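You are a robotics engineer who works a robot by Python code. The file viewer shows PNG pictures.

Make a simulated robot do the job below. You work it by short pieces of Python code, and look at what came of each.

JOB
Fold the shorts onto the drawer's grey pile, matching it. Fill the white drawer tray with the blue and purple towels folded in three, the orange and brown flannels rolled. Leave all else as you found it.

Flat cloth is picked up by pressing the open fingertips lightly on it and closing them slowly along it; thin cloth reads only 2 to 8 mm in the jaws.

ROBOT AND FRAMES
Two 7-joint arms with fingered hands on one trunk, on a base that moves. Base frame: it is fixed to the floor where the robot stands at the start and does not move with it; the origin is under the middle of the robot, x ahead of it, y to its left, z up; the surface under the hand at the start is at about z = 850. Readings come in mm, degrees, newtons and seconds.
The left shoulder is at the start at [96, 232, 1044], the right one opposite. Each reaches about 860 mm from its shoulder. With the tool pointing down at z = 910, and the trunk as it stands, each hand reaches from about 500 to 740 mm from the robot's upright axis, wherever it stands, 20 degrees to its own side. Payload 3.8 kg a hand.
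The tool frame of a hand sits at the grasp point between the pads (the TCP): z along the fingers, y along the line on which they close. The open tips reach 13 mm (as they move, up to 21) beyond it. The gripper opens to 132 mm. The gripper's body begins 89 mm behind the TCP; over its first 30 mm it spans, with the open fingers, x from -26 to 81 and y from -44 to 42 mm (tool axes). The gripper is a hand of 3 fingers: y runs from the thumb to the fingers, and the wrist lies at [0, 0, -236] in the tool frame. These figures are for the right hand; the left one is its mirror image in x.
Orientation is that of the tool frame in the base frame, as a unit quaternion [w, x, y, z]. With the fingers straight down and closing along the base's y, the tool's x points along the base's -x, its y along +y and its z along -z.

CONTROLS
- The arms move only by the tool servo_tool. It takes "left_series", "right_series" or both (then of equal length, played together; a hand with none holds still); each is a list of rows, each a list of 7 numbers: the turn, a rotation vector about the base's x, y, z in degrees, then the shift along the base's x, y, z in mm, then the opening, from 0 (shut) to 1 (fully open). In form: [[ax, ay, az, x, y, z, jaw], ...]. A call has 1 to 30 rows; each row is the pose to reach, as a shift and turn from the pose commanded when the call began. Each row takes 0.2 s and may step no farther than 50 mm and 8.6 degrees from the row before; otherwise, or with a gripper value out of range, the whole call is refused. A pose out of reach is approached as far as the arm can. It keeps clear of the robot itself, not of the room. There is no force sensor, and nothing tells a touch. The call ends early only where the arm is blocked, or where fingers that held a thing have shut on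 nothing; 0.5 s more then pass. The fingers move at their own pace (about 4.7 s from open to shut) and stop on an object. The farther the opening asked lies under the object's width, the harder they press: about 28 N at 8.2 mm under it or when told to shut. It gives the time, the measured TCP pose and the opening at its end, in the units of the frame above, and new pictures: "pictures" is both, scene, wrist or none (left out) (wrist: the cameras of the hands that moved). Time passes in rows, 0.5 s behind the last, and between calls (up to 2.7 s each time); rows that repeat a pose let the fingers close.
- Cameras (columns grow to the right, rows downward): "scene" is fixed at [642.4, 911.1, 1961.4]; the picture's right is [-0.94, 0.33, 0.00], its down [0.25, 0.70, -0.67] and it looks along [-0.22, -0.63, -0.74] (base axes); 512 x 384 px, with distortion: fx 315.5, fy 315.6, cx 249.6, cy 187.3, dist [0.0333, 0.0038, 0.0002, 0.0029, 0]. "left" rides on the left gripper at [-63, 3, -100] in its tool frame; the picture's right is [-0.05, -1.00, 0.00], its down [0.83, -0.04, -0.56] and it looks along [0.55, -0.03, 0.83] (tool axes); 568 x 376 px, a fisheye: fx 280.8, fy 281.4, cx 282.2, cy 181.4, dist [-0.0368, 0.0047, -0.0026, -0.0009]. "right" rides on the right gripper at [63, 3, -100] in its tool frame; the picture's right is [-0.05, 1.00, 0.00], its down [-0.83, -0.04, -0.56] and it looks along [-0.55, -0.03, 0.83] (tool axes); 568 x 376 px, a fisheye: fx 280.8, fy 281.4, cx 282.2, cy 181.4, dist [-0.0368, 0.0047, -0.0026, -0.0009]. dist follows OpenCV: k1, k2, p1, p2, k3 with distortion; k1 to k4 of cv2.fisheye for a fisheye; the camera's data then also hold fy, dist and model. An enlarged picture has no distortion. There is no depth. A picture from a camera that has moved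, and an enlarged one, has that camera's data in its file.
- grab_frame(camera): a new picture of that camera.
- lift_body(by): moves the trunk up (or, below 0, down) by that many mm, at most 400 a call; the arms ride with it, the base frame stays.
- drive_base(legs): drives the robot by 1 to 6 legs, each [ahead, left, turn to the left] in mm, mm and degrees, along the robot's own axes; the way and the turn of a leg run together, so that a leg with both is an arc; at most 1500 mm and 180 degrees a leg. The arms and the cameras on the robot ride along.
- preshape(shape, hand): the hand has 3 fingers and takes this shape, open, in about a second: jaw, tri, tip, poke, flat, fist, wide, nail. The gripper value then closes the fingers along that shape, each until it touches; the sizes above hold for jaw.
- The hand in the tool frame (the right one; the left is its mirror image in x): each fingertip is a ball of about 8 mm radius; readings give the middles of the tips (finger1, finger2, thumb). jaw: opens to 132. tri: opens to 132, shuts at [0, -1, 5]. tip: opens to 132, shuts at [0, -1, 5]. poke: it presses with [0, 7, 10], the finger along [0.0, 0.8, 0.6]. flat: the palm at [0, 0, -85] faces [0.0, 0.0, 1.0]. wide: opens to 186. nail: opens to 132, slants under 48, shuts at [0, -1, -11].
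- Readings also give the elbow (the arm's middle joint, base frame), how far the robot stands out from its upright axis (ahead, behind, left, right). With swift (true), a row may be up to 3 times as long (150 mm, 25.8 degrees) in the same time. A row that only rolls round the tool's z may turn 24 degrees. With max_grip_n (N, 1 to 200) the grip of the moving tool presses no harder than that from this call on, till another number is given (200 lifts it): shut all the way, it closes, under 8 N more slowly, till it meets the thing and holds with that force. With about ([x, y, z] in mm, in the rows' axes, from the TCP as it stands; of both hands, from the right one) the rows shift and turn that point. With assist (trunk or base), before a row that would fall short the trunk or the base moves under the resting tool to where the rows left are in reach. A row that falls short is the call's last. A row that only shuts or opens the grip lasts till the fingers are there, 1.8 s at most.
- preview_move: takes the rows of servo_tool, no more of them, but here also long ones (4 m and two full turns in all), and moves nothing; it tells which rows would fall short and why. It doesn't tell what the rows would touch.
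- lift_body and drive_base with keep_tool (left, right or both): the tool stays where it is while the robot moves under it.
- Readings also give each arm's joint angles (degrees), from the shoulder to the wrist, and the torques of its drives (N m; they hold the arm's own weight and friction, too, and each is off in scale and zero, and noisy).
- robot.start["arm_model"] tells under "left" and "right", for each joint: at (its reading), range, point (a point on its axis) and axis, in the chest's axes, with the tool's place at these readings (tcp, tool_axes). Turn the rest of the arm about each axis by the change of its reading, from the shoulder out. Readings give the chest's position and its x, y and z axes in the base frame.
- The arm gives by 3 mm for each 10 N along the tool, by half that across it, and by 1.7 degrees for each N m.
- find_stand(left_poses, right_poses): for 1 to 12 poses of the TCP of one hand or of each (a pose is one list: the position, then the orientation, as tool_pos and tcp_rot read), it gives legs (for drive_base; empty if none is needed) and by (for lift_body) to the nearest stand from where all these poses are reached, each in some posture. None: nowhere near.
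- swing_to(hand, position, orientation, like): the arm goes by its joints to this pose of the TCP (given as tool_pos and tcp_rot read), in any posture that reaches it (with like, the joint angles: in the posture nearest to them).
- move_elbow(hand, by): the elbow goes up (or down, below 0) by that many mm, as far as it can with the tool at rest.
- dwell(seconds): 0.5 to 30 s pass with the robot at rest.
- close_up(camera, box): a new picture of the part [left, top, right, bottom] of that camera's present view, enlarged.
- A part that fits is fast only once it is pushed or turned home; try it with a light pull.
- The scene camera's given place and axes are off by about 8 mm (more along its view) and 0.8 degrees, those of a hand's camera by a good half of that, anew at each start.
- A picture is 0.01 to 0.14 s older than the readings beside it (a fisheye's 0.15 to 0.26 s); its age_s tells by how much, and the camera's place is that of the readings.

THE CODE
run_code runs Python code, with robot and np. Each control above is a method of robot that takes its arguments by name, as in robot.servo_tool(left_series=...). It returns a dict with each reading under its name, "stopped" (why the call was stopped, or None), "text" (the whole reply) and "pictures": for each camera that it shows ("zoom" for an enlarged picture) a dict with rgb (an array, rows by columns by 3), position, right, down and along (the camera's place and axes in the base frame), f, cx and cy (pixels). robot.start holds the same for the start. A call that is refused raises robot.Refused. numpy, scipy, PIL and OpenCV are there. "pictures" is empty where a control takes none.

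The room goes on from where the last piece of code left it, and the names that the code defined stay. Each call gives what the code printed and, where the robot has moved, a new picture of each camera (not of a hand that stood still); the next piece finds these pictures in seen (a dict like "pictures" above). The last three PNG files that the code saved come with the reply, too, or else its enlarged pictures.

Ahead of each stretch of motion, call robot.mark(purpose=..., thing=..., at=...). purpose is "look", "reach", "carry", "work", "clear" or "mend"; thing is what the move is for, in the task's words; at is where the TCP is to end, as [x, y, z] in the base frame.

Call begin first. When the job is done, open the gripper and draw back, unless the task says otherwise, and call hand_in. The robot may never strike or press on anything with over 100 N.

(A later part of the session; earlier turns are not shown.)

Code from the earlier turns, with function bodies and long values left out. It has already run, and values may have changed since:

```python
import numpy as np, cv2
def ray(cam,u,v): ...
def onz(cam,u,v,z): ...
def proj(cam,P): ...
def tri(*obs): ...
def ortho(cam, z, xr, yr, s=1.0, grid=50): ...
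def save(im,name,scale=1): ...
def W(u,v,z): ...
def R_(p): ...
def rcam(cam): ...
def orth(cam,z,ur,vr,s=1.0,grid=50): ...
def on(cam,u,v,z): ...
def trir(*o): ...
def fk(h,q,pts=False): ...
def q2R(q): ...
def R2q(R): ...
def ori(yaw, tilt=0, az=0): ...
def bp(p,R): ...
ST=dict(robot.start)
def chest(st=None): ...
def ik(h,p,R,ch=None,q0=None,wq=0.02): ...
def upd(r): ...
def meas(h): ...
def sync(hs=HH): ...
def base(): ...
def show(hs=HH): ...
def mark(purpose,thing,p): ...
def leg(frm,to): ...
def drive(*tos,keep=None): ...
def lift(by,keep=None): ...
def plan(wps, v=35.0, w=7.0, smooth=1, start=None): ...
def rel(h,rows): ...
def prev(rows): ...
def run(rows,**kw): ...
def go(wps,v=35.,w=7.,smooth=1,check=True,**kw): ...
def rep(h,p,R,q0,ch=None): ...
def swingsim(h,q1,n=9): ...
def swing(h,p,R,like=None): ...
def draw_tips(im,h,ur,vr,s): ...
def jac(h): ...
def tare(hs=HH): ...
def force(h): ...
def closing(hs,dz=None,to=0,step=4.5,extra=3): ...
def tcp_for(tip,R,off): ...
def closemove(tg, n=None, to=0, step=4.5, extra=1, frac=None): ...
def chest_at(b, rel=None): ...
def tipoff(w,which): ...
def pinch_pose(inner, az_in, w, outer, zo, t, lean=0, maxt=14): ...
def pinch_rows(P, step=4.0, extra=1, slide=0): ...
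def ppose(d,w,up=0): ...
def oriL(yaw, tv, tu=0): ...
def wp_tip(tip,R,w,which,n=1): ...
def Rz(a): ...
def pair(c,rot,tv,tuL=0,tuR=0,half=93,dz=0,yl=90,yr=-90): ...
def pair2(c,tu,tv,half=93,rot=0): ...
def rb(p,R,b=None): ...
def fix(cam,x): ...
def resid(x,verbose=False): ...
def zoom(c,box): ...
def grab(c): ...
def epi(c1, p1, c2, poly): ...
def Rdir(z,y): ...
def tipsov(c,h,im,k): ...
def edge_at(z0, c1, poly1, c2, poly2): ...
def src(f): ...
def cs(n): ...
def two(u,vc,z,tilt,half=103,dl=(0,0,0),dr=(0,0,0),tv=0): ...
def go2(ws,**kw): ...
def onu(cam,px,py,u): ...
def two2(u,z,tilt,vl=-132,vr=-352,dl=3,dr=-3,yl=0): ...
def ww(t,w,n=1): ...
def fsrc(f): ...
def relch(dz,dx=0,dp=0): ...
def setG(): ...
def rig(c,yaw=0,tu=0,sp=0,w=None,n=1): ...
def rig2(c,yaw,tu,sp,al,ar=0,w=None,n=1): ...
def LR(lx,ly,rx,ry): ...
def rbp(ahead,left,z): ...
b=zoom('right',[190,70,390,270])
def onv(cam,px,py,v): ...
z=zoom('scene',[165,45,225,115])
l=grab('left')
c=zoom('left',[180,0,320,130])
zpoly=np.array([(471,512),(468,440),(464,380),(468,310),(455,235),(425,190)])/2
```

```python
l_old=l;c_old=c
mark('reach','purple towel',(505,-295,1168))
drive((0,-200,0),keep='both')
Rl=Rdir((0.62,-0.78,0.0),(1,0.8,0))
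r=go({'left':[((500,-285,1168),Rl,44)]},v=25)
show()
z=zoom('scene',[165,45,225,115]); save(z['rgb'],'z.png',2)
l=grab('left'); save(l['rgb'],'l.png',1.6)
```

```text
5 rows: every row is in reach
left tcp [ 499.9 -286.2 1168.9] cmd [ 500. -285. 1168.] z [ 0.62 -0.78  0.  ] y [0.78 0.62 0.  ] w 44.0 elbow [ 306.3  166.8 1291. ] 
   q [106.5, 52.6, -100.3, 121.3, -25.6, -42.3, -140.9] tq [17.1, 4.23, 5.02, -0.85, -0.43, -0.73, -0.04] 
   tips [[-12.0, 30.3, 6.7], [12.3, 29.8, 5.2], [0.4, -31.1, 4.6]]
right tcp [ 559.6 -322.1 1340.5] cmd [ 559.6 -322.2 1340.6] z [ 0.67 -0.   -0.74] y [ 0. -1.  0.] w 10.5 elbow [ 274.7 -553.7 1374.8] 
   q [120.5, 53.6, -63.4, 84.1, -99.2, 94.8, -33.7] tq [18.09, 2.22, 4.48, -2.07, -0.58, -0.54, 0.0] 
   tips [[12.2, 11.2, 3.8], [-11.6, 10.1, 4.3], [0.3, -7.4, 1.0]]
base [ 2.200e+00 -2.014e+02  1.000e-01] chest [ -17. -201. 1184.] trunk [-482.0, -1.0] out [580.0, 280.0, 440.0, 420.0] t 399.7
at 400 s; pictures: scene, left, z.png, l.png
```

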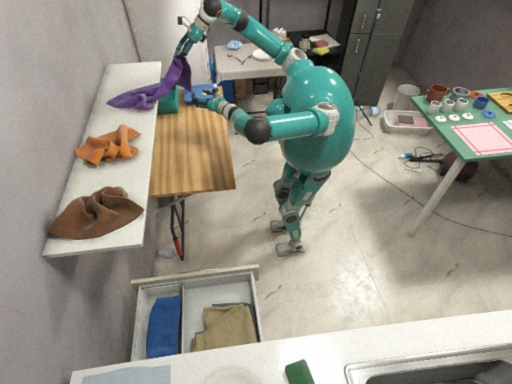

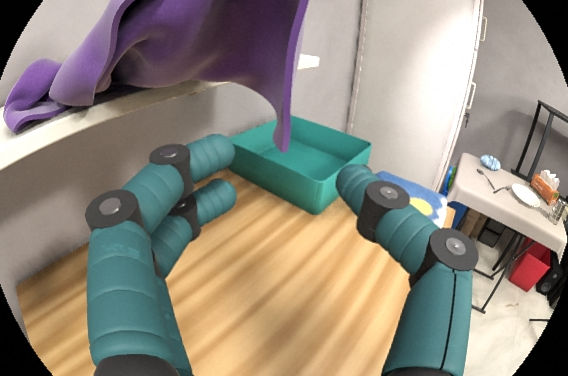

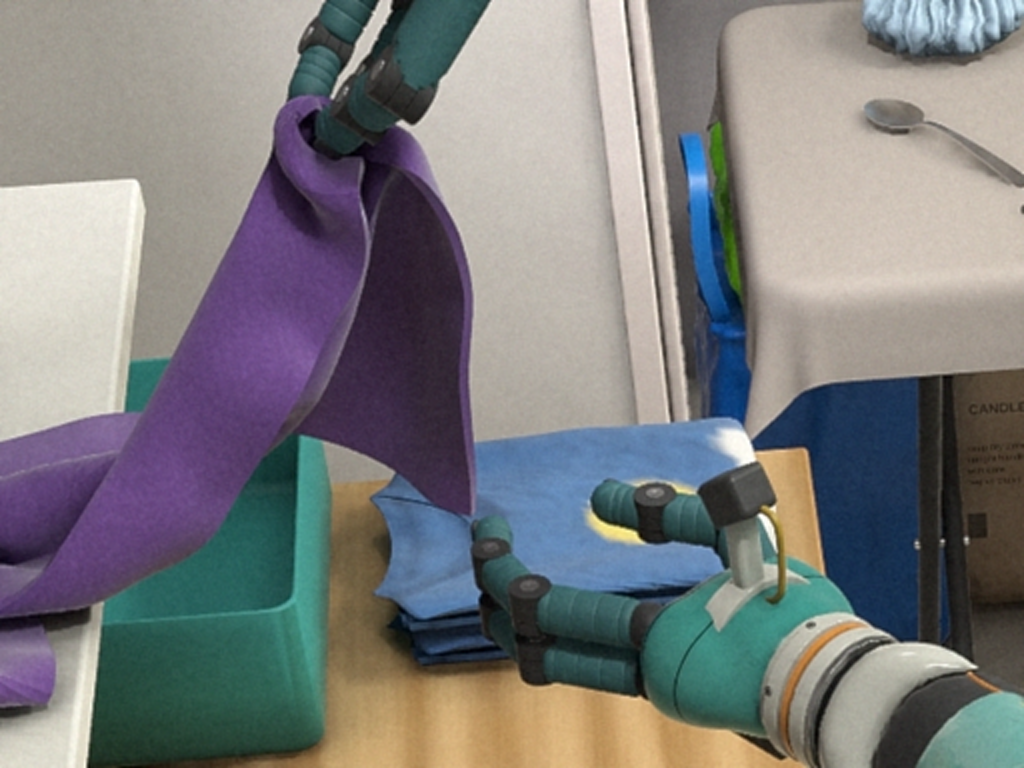

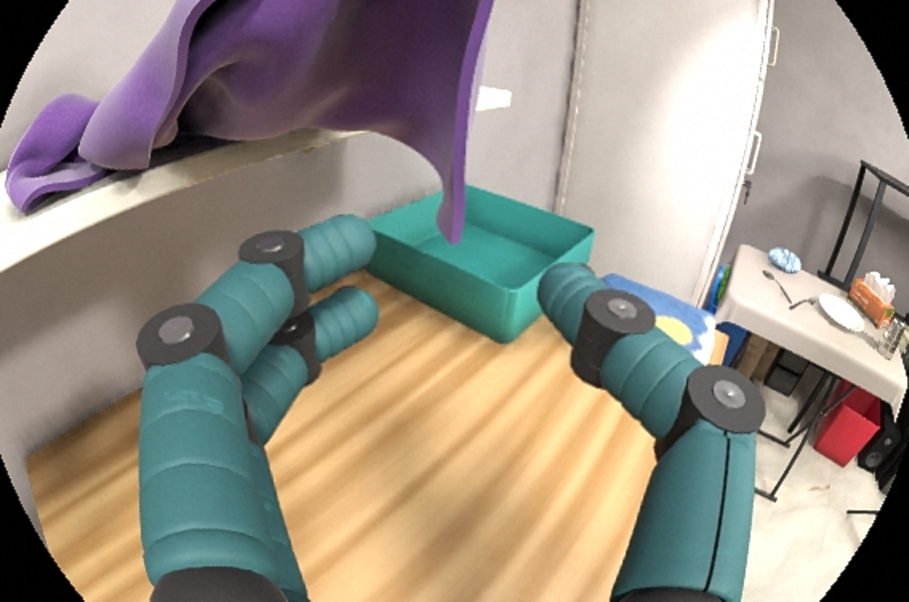

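```python
print(trir((l,455/1.6,243/1.6),(l_old,421/1.6,180/1.6)), trir((l,455/1.6,243/1.6),(z,471/2,514/2)))
c=zoom('left',[220,40,340,170]); save(c['rgb'],'c.png',1.3)
zpoly=np.array([(471,514),(440,499),(410,476),(370,453),(335,441),(305,433)])/2
for p in [(438,222),(440,185),(410,148),(375,131)]: print(p,epi(l,np.array(p)/1.6,z,zpoly))
zpoly=np.array([(471,512),(468,440),(464,380),(468,310),(455,235),(425,190)])/2
for p in [(459,200),(460,140),(468,70),(482,10)]: print(p,epi(l,np.array(p)/1.6,z,zpoly))
```

```text
(array([ 533.3, -332.3, 1156.8]), array([0., 0.])) (array([ 538.6, -339.6, 1152.3]), array([0.4, 0.4]))
(438, 222) (array([ 546.7, -337.7, 1159.5]), np.float64(0.0))
(440, 185) (array([ 569.4, -365.7, 1162.4]), np.float64(0.0))
(410, 148) (array([ 597.4, -373.7, 1173.7]), np.float64(0.0))
(375, 131) (array([ 589.9, -342.4, 1189.7]), np.float64(0.0))
(459, 200) (array([ 536.7, -337.5, 1172.3]), np.float64(0.0))
(460, 140) (array([ 534.4, -332.4, 1197.7]), np.float64(0.2))
(468, 70) (array([ 531.9, -331. , 1223.8]), np.float64(0.2))
(482, 10) (array([ 527.8, -330.4, 1245. ]), np.float64(0.4))
at 400 s; pictures: c.png
```

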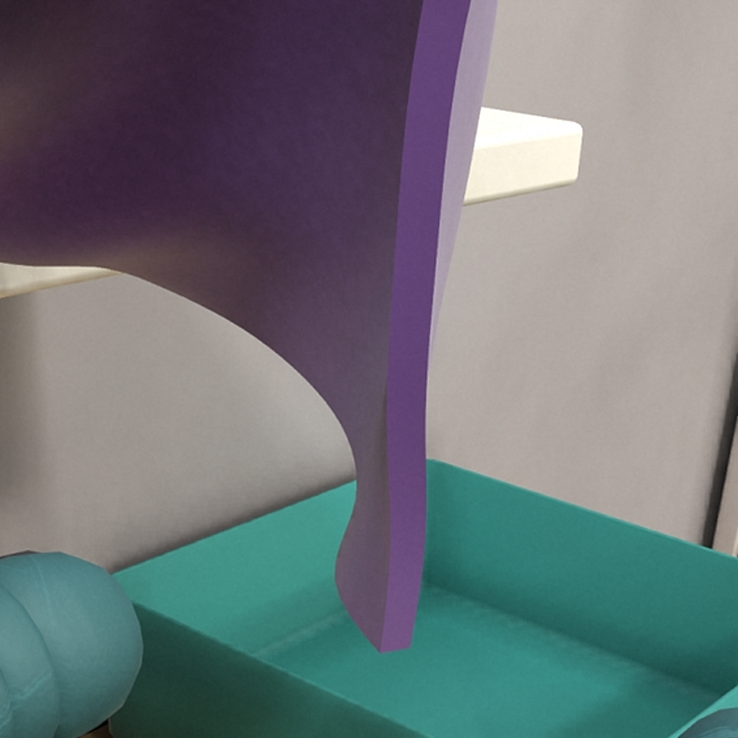

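```python
mark('reach','purple towel',(552,-352,1180))
Rl=Rdir((0.66,-0.75,0.0),(1,0.8,0))
r=go({'left':[((528,-324,1178),Rl,36),((552,-352,1180),Rl,30,3)]},v=18)
r=run(closemove({'left':(None,None)},step=5))
show(['left'])
l=grab('left'); save(l['rgb'],'l.png',1.6)
z=zoom('scene',[165,45,225,115]); save(z['rgb'],'z.png',2)
```

```text
6 rows: every row is in reach
left tcp [ 552.2 -352.2 1181.2] cmd [ 552. -352. 1180.] z [ 0.66 -0.75  0.01] y [0.75 0.66 0.  ] w 0.0 elbow [ 330.1   94.9 1293.1] 
   q [109.6, 39.5, -99.0, 104.5, -18.8, -40.2, -141.1] tq [18.41, 5.93, 5.63, -0.86, -0.36, -0.7, -0.09] 
   tips [[-11.5, 7.8, 6.7], [11.9, 6.2, 5.6], [0.9, -10.8, 5.0]]
base [ 2.200e+00 -2.014e+02  1.000e-01] chest [ -18. -201. 1184.] trunk [-482.0, -1.0] out [580.0, 280.0, 360.0, 420.0] t 405.7
at 406 s; pictures: scene, left, l.png, z.png
```

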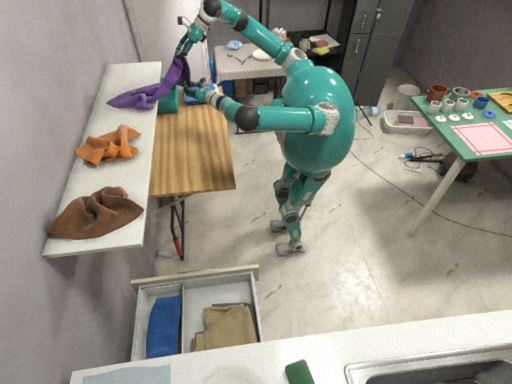

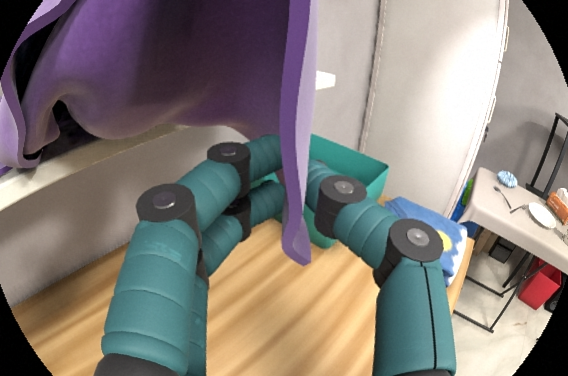

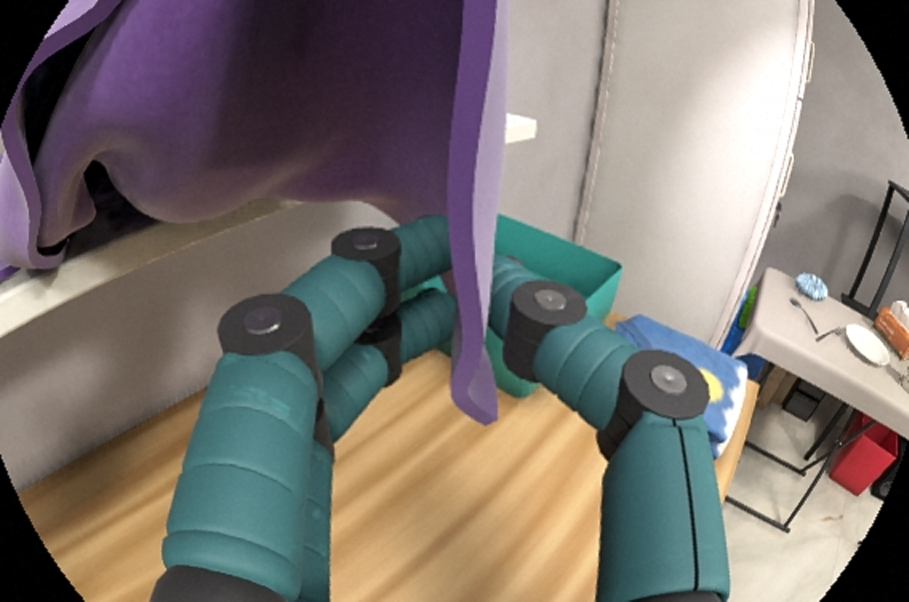

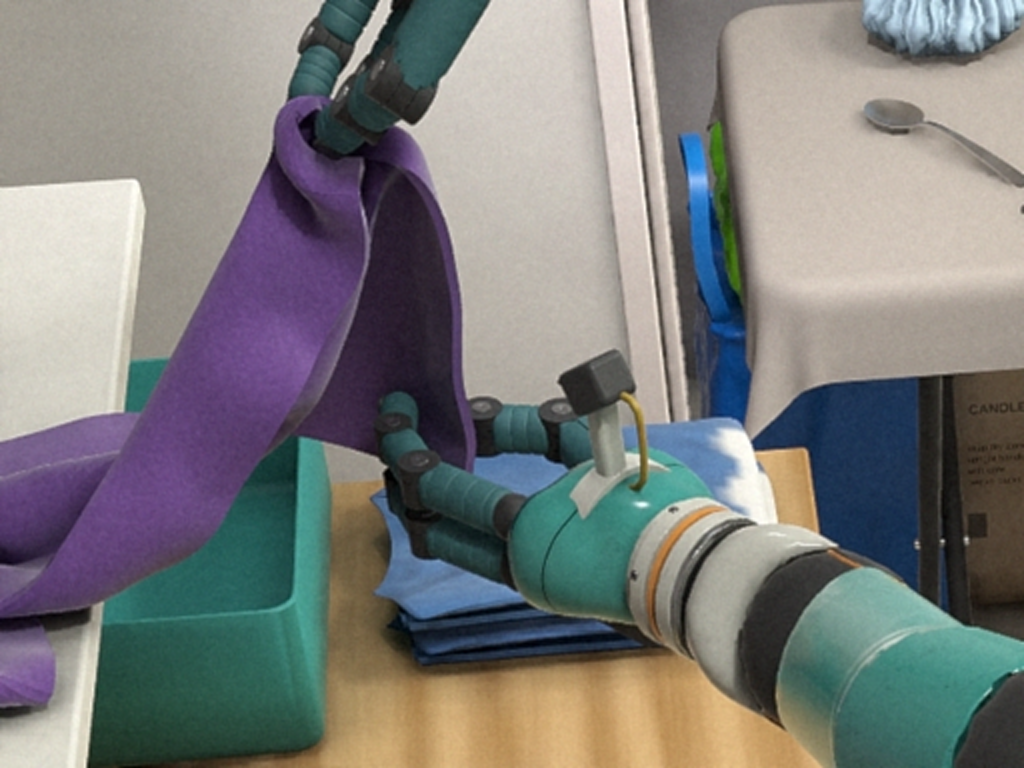

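```python
mark('work','purple towel',(460,-372,1290))
r=go({'left':[((530,-275,1190),Rdir((0.66,-0.65,-0.3),(1,0.7,0.2)),None),((510,-220,1230),Rdir((0.68,-0.4,-0.6),(1,0.3,0.6)),None),((490,-198,1285),ori(0,45,0),None),((450,-198,1290),ori(0,46,0),None)],
      'right':[((555,-340,1335),Rz(-8)@ori(-110,42,8),None),((525,-360,1315),ori(-150,43,0),None),((490,-372,1288),ori(180,45,0),None),((450,-372,1290),ori(180,46,0),None)]},v=20,w=6.5)
upd(robot.dwell(seconds=1.5))
show()
z=zoom('scene',[140,40,270,190]); save(z['rgb'],'z.png',2)
r=grab('right'); l=grab('left')
save(np.hstack([r['rgb'],l['rgb']]),'r.png',1.5)
```

```text
19 rows: left hand would fall short: row 11, 12, 13, 14, 15, 16, 17, 18, 19 (row 11: joint 3, 7 at its end (1 is at the shoulder); short by 10.0 mm and 5.0 degrees; another posture of the arm reaches the last pose; with assist the robot looks for a place from which the rows are in reach)
NOT RUN
left tcp [ 552.2 -352.2 1181.2] cmd [ 552. -352. 1180.] z [ 0.66 -0.75  0.01] y [0.75 0.66 0.  ] w 0.0 elbow [ 330.1   94.9 1293.1] 
   q [109.6, 39.5, -99.0, 104.5, -18.8, -40.2, -141.1] tq [18.81, 6.26, 5.56, -1.12, -0.4, -0.73, -0.1] 
   tips [[-11.5, 7.8, 6.7], [11.9, 6.2, 5.6], [0.9, -10.8, 5.0]]
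right tcp [ 559.6 -322.1 1340.5] cmd [ 559.6 -322.2 1340.6] z [ 0.67 -0.   -0.74] y [ 0. -1.  0.] w 10.5 elbow [ 274.7 -553.7 1374.8] 
   q [120.5, 53.6, -63.4, 84.1, -99.2, 94.8, -33.7] tq [18.26, 2.05, 4.71, -1.9, -0.58, -0.54, -0.04] 
   tips [[12.2, 11.2, 3.8], [-11.6, 10.1, 4.3], [0.3, -7.4, 1.0]]
base [ 2.200e+00 -2.014e+02  1.000e-01] chest [ -18. -201. 1184.] trunk [-482.0, -1.0] out [580.0, 280.0, 360.0, 420.0] t 407.2
at 407 s; pictures: scene, z.png, r.png
```

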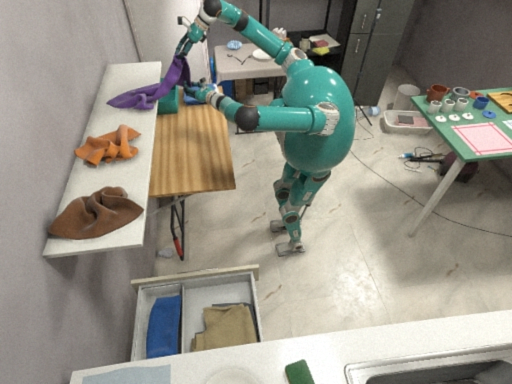

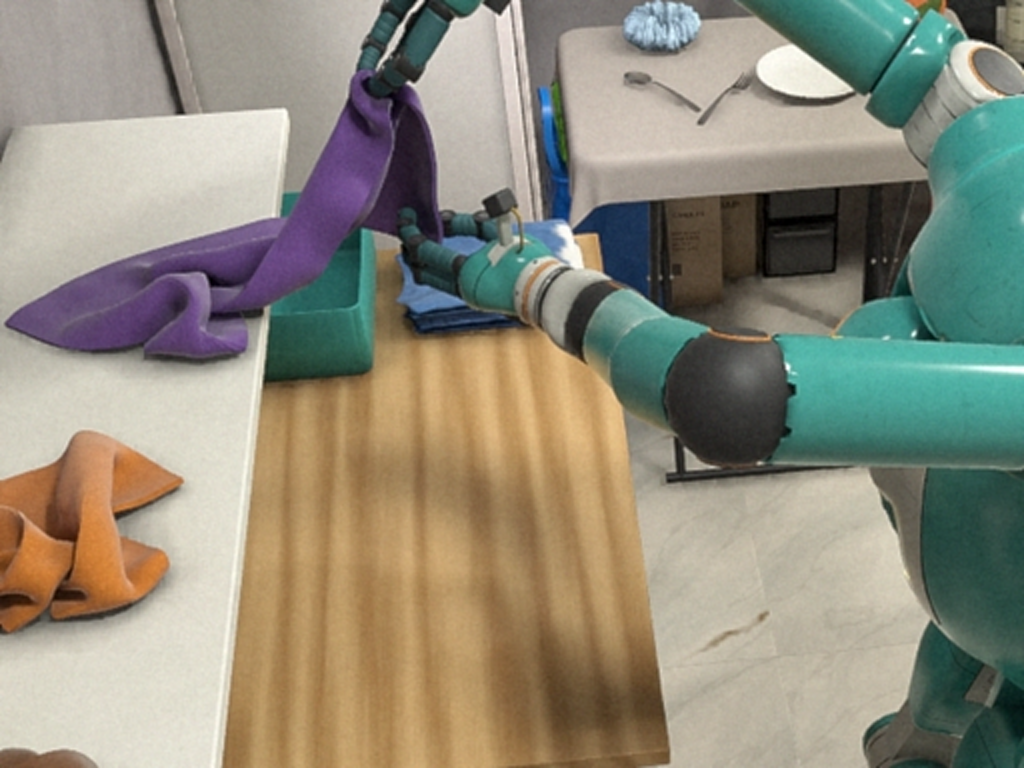

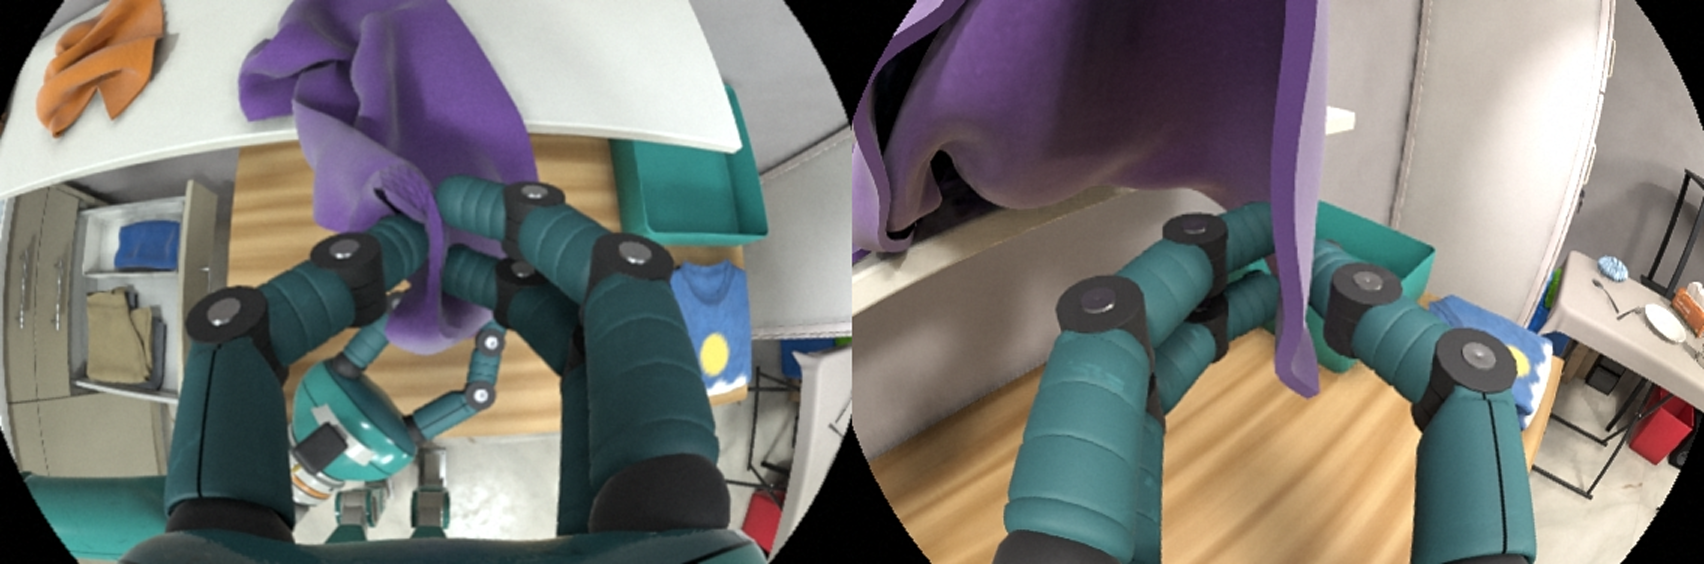

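```python
wl=[((540,-310,1180),Rdir((0.25,-0.88,-0.4),(1,0.3,0)),None),((525,-250,1205),Rdir((0.15,-0.62,-0.77),(1,0.1,0.1)),None),((505,-210,1245),Rdir((0.45,-0.25,-0.86),(1,0,0.5)),None),((485,-198,1285),ori(0,45,0),None),((450,-198,1290),ori(0,46,0),None)]
wr=[((557,-330,1338),ori(-100,42,0),None),((545,-345,1325),ori(-128,42,0),None),((515,-365,1305),ori(-158,43,0),None),((485,-372,1288),ori(180,45,0),None),((450,-372,1290),ori(180,46,0),None)]
q=np.array(ST['left_joint angles'])
rows=plan({'left':wl,'right':wr},v=20,w=6.5)
for i,x in enumerate(rows['left']):
    q,e,Pp=ik('left',x[0],x[1],None,q)
    if i%3==0: print(i,q.round(),round(e,1),round(np.linalg.norm(x[0]-rows['right'][i][0])))
prev(rows)
```

```text
0 [ 111.   43. -100.  104.  -18.  -31. -140.] 0.0 162
3 [ 113.   48.  -98.   98.  -20.   -2. -140.] 0.0 160
6 [ 118.   49.  -99.   88.  -21.   24. -140.] 0.0 155
9 [ 128.   48. -106.   81.  -25.   44. -137.] 0.0 152
12 [ 140.   46. -113.   83.  -34.   50. -133.] 0.0 154
15 [ 153.   43. -122.   89.  -45.   50. -126.] 0.0 165
18 [ 167.   38. -130.   97.  -55.   47. -112.] 0.0 170
21 [ 168.   42. -121.  105.  -69.   56.  -97.] 0.0 174
22 rows: every row is in reach
at 407 s; pictures: scene
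```

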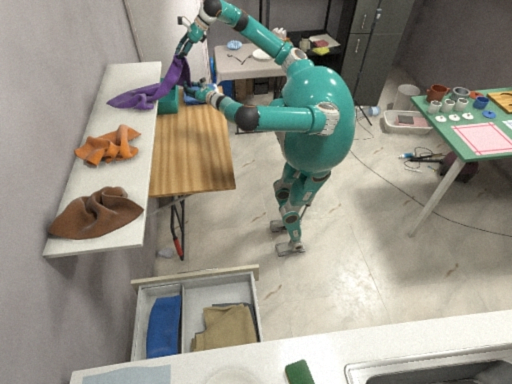

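```python
mark('work','purple towel',(450,-372,1290))
r=run(rows)
upd(robot.dwell(seconds=1.0))
show()
z=zoom('scene',[140,40,270,190]); save(z['rgb'],'z.png',2)
r=grab('right'); l=grab('left')
save(np.hstack([r['rgb'],l['rgb']]),'r.png',1.5)
```

```text
left tcp [ 449.4 -198.8 1291.6] cmd [ 450. -198. 1290.] z [ 0.72  0.   -0.69] y [0.69 0.   0.72] w 0.0 elbow [ 168.1   74.5 1500. ] 
   q [157.6, 46.0, -107.4, 105.4, -77.8, 67.1, -93.4] tq [12.45, 4.25, 3.12, -4.15, -0.54, -0.29, -0.04] 
   tips [[-11.5, 7.8, 6.7], [11.9, 6.2, 5.6], [-0.2, -10.3, 4.7]]
right tcp [ 449. -372. 1292.] cmd [ 450. -372. 1290.] z [ 0.72  0.   -0.69] y [-0.69 -0.   -0.72] w 10.0 elbow [ 227.8 -644.8 1345. ] 
   q [111.2, 71.2, -52.9, 119.7, -96.2, 98.4, 72.7] tq [14.14, 1.26, 4.05, -3.47, -0.78, -0.34, -0.05] 
   tips [[12.2, 11.2, 3.8], [-12.3, 8.6, 4.2], [0.3, -7.4, 1.0]]
base [ 2.200e+00 -2.014e+02  1.000e-01] chest [ -18. -201. 1184.] trunk [-482.0, -1.0] out [470.0, 280.0, 340.0, 510.0] t 413.6
at 414 s; pictures: scene, right, left, z.png, r.png
```

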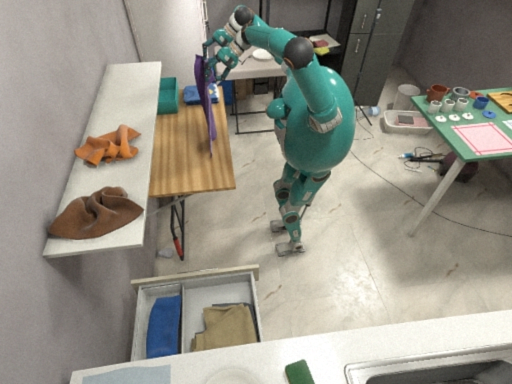

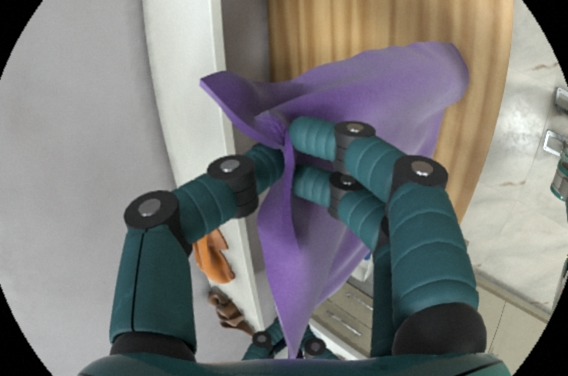

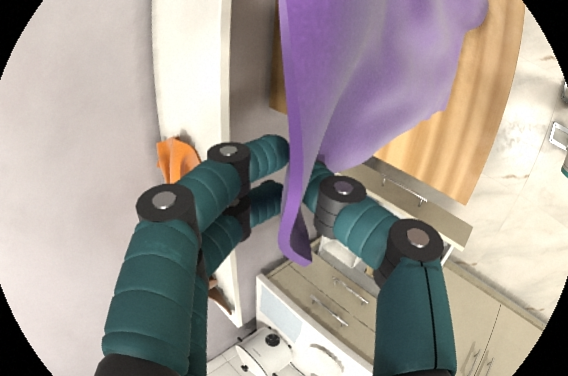

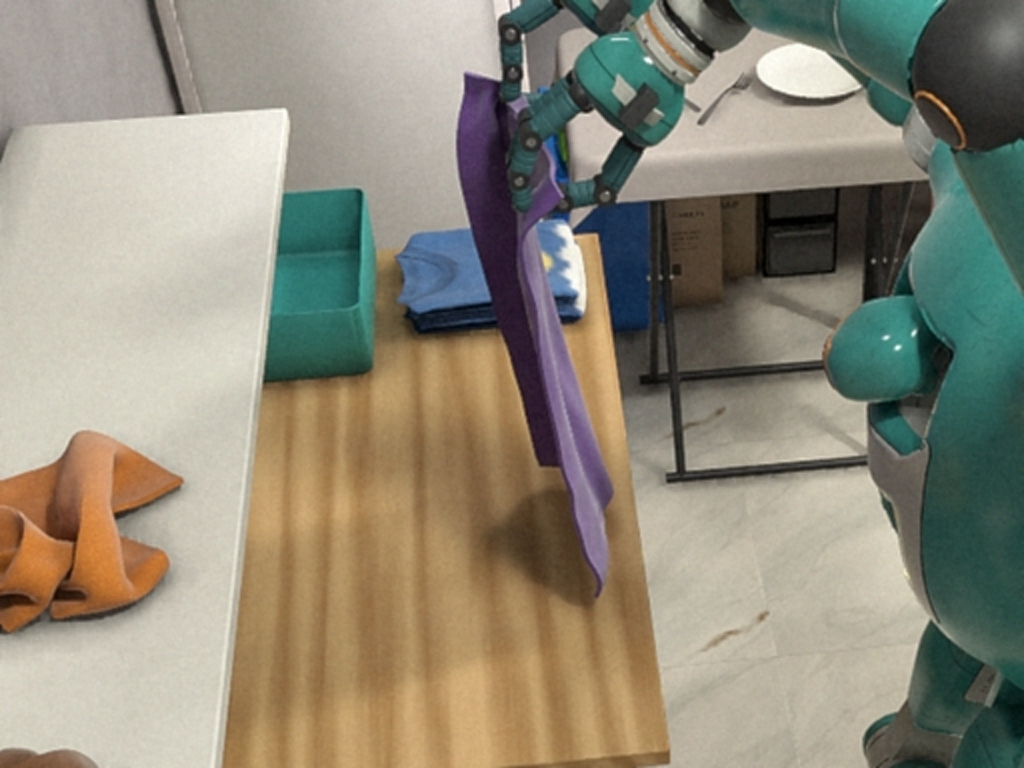

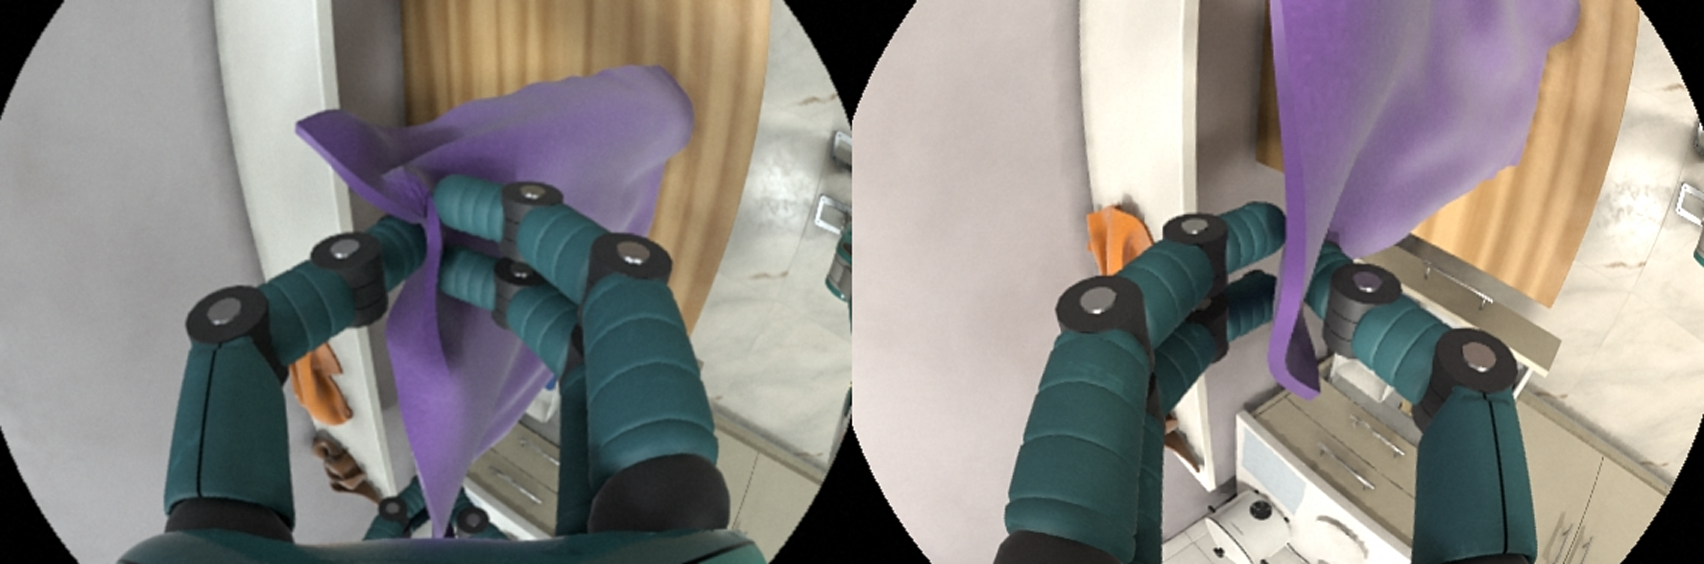

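```python
z=zoom('scene',[190,110,235,165]); save(z['rgb'],'z.png',2)
z3=zoom('scene',[180,45,230,100]); save(z3['rgb'],'z3.png',2)
b=zoom('right',[180,10,490,200]); save(b['rgb'],'b.png',1.6)
```

```text
at 418 s; pictures: z.png, z3.png, b.png
```

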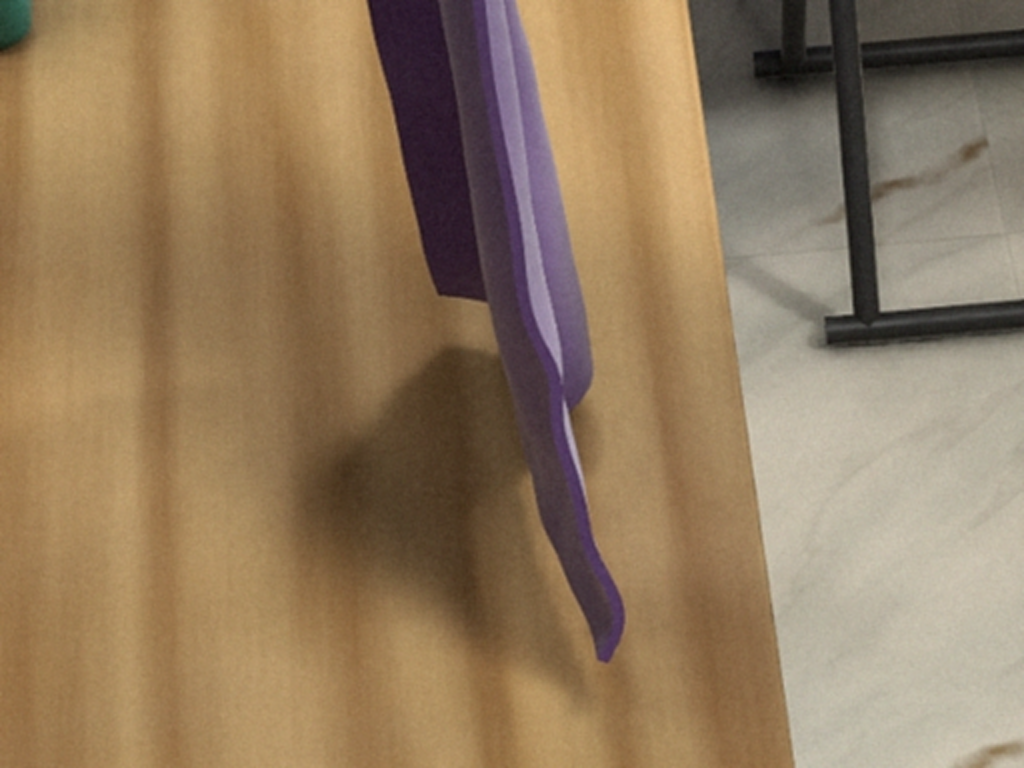

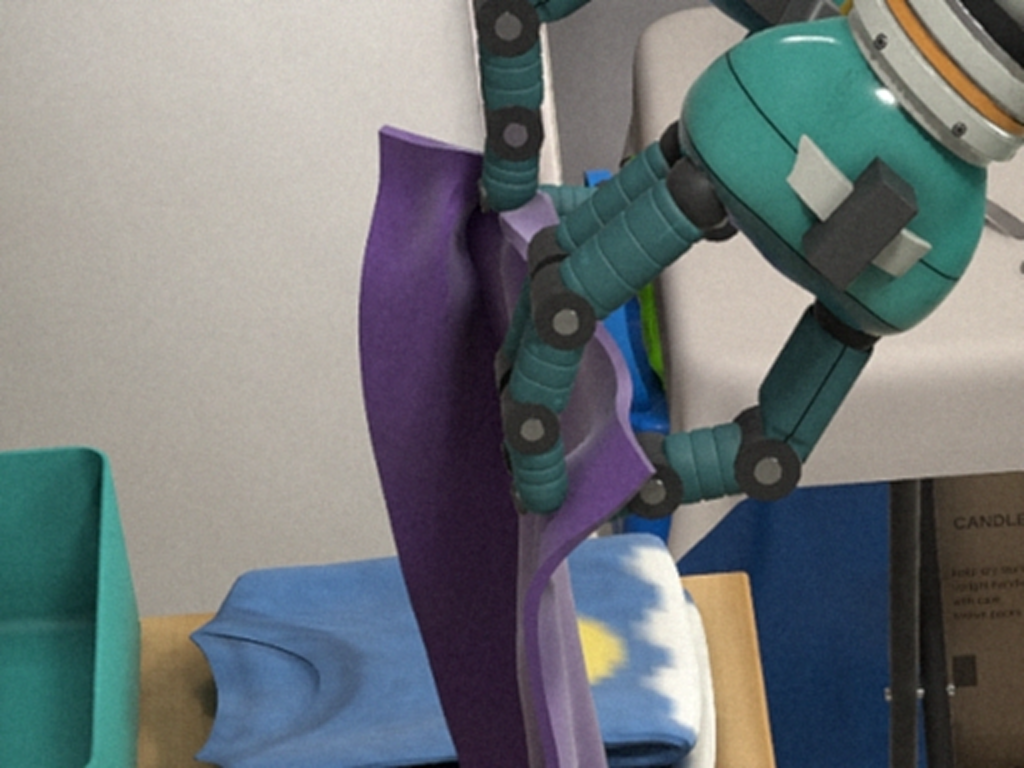

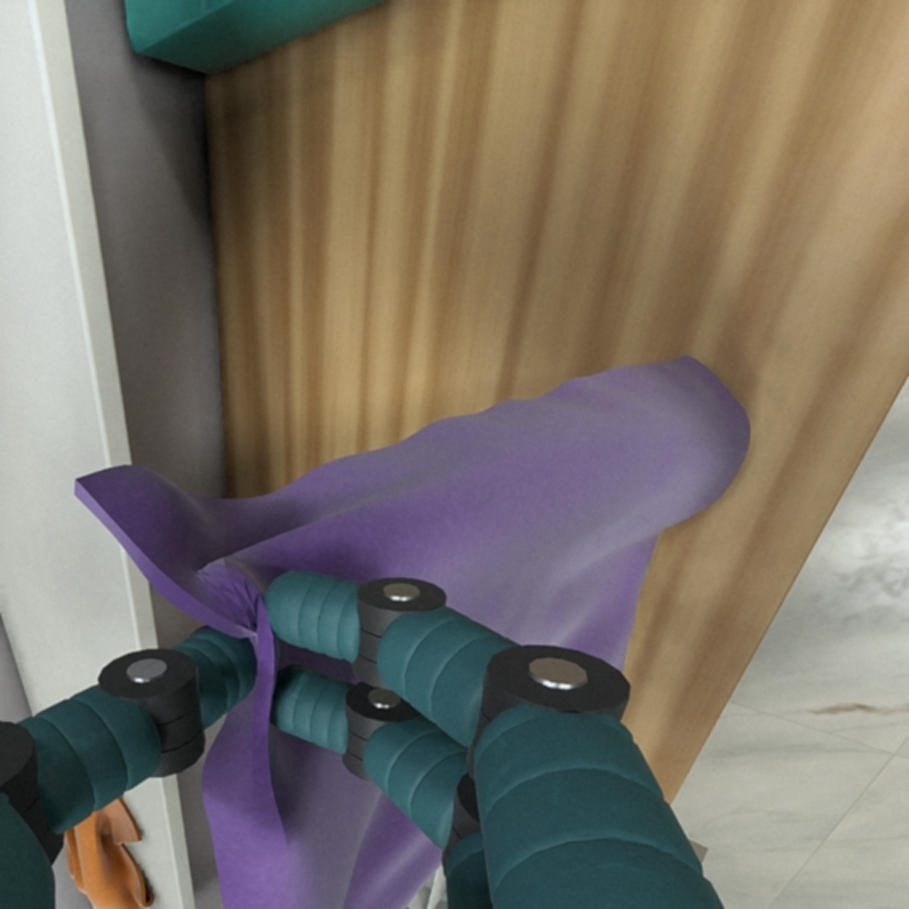

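```python
for zz in [880,900,920]: print(zz,'Lb',on(z,605/2,660/2,zz),'Rb',on(z,440/2,295/2,zz),'bulge',on(z,592/2,380/2,zz),'| r',on(b,690/1.6,355/1.6,zz),on(b,750/1.6,430/1.6,zz),on(b,660/1.6,532/1.6,zz))
print('B',trir((b,77/1.6,484/1.6),(z3,383/2,130/2)))
```

```text
880 Lb [ 441.3 -172.3  880. ] Rb [ 487.5 -390.7  880. ] bulge [ 433.1 -330.1  880. ] | r [ 483.2 -398.9  880. ] [ 438.1 -359.5  880. ] [ 464.7 -290.6  880. ]
900 Lb [ 441.8 -150.4  900. ] Rb [ 487.1 -364.7  900. ] bulge [ 433.7 -305.3  900. ] | r [ 478.5 -400.4  900. ] [ 435.3 -362.6  900. ] [ 460.8 -296.6  900. ]
920 Lb [ 442.2 -128.4  920. ] Rb [ 486.6 -338.7  920. ] bulge [ 434.3 -280.4  920. ] | r [ 473.8 -401.9  920. ] [ 432.4 -365.8  920. ] [ 456.8 -302.6  920. ]
B (array([ 497.6, -403.8, 1298.6]), array([0.9, 0.9]))
at 418 s; pictures: none, as the robot has not moved
```

```python
mark('work','purple towel',(335,-362,1050))
drive((-112,-275,0))
lift(-152)
def tw(u,vc,z,tilt,half=87,yl=0,yr=180,dl=(0,0,0),dr=(0,0,0),w=None,n=1):
    return (np.array([u,vc+half,z],float)+dl,ori(yl,tilt,0),w,n),(np.array([u,vc-half,z],float)+dr,ori(yr,tilt,0),w,n)
r=go2([tw(335,-275,1045,35,yr=158)],v=25)
show()
z=zoom('scene',[180,95,280,200]); save(z['rgb'],'z.png',2)
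r=grab('right'); l=grab('left')
save(np.hstack([r['rgb'],l['rgb']]),'r.png',1.5)
```

```text
6 rows: every row is in reach
left tcp [ 335.9 -187.7 1045.9] cmd [ 335. -188. 1045.] z [ 0.58  0.01 -0.82] y [ 0.82 -0.    0.58] w 0.0 elbow [ 229.4  105.4 1192.9] 
   q [142.3, 64.1, -65.3, 128.0, -87.7, 100.6, -84.8] tq [13.48, 2.2, 4.76, -2.2, -0.34, -0.22, -0.07] 
   tips [[-12.3, 5.8, 6.4], [11.9, 6.2, 5.6], [-0.2, -10.3, 4.7]]
right tcp [ 335.4 -361.8 1044.4] cmd [ 335. -362. 1045.] z [ 0.58 -0.01 -0.82] y [-0.76  0.38 -0.54] w 9.8 elbow [ 226.6 -655.1 1194.2] 
   q [142.5, 63.7, -65.9, 128.0, -88.0, 100.1, 117.4] tq [13.59, 1.29, 4.04, -3.58, -0.61, 0.12, -0.04] 
   tips [[12.2, 11.2, 3.8], [-12.3, 8.6, 4.2], [0.3, -7.4, 1.0]]
base [-114.9 -273.1   -0.6] chest [ -64. -275. 1031.] trunk [-331.0, 151.0] out [480.0, 280.0, 450.0, 440.0] t 424.9
at 426 s; pictures: scene, right, left, z.png, r.png
```

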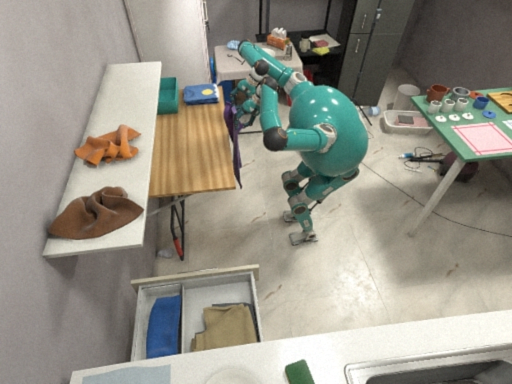

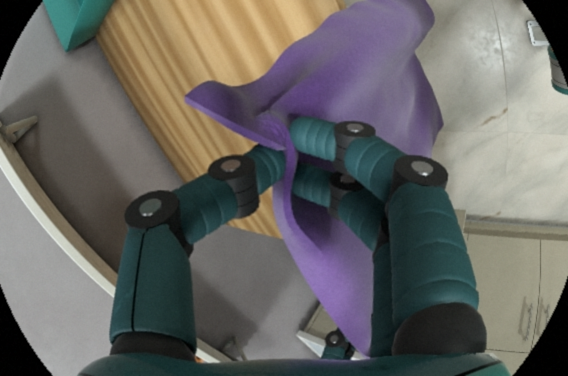

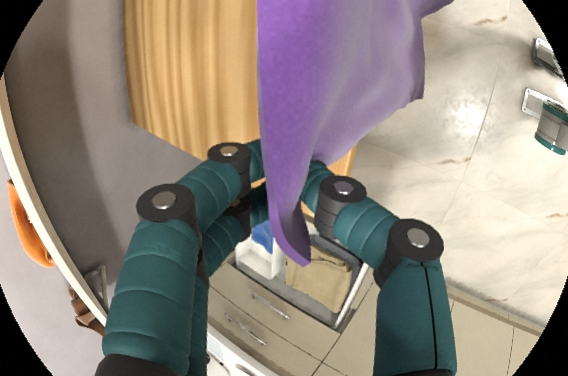

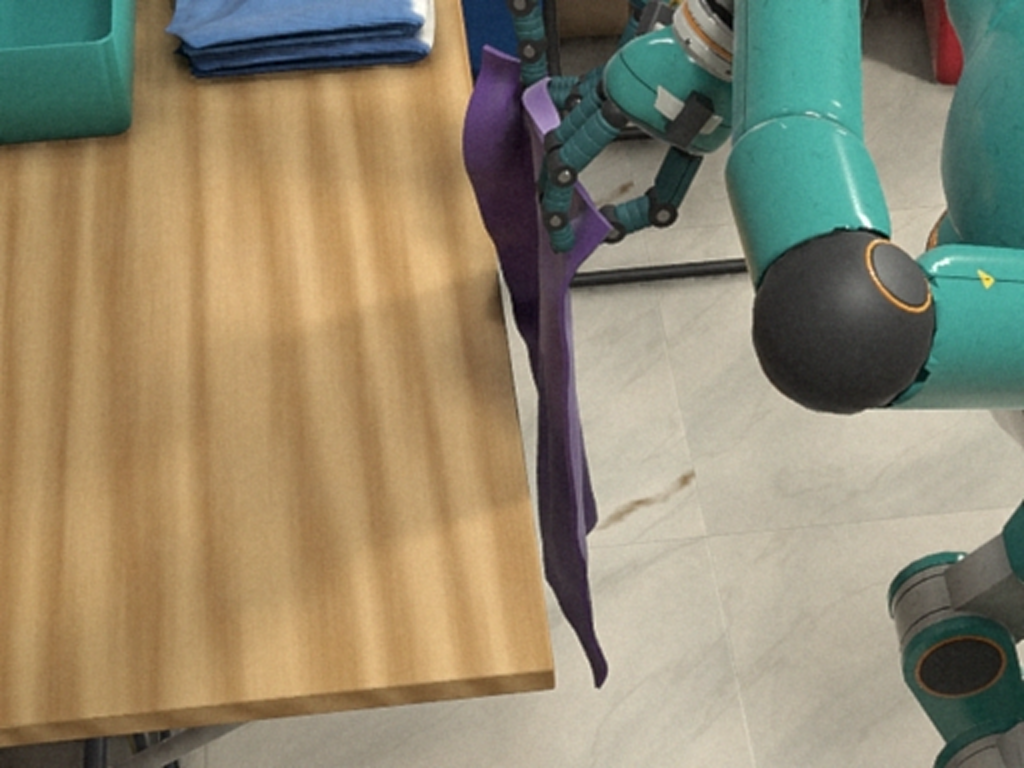

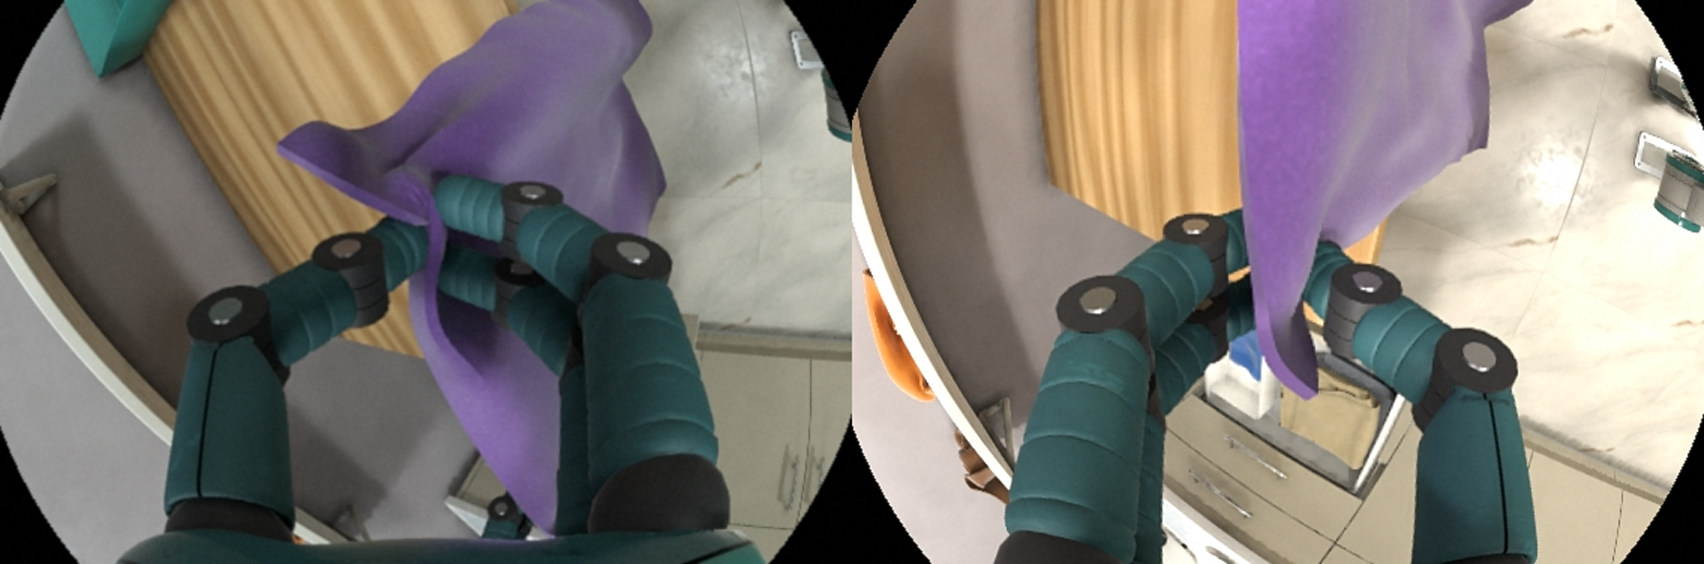

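```python
mark('work','purple towel',(720,-355,988))
drive((50,-290,0))
r=go2([tw(570,-278,1025,40,yr=162),tw(720,-268,988,45,yr=168)],v=25)
show()
z=zoom('scene',[150,105,250,200]); save(z['rgb'],'z.png',2)
save(orth(z,855,(330,800),(-480,-60),1.8,50),'o.png',1)
r=grab('right'); l=grab('left')
save(np.hstack([r['rgb'],l['rgb']]),'r.png',1.5)
```

```text
10 rows: every row is in reach
left tcp [ 719.8 -181.   987.9] cmd [ 720. -181.  988.] z [ 0.71 -0.   -0.71] y [ 0.71 -0.01  0.71] w 0.0 elbow [ 425.    88.6 1123. ] 
   q [127.6, 60.4, -75.2, 101.5, -117.0, 79.2, -107.8] tq [19.09, 4.58, 5.44, -0.78, -0.53, -0.41, -0.04] 
   tips [[-12.3, 5.8, 6.4], [11.9, 6.2, 5.6], [-0.2, -10.3, 4.7]]
right tcp [ 718.7 -354.8  989.3] cmd [ 720. -355.  988.] z [ 0.7  -0.   -0.71] y [-0.69  0.21 -0.69] w 9.5 elbow [ 441.7 -631.  1129.9] 
   q [130.1, 54.4, -76.9, 98.3, -117.0, 81.4, 87.8] tq [20.22, 2.75, 5.65, -1.31, -0.72, -0.17, 0.0] 
   tips [[12.2, 11.2, 3.8], [-12.6, 9.2, 3.1], [0.3, -7.4, 1.0]]
base [  49.2 -290.5    0.5] chest [ 102. -290. 1031.] trunk [-332.0, 150.0] out [690.0, 280.0, 440.0, 400.0] t 430.6
at 432 s; pictures: scene, right, left, z.png, o.png, r.png
```

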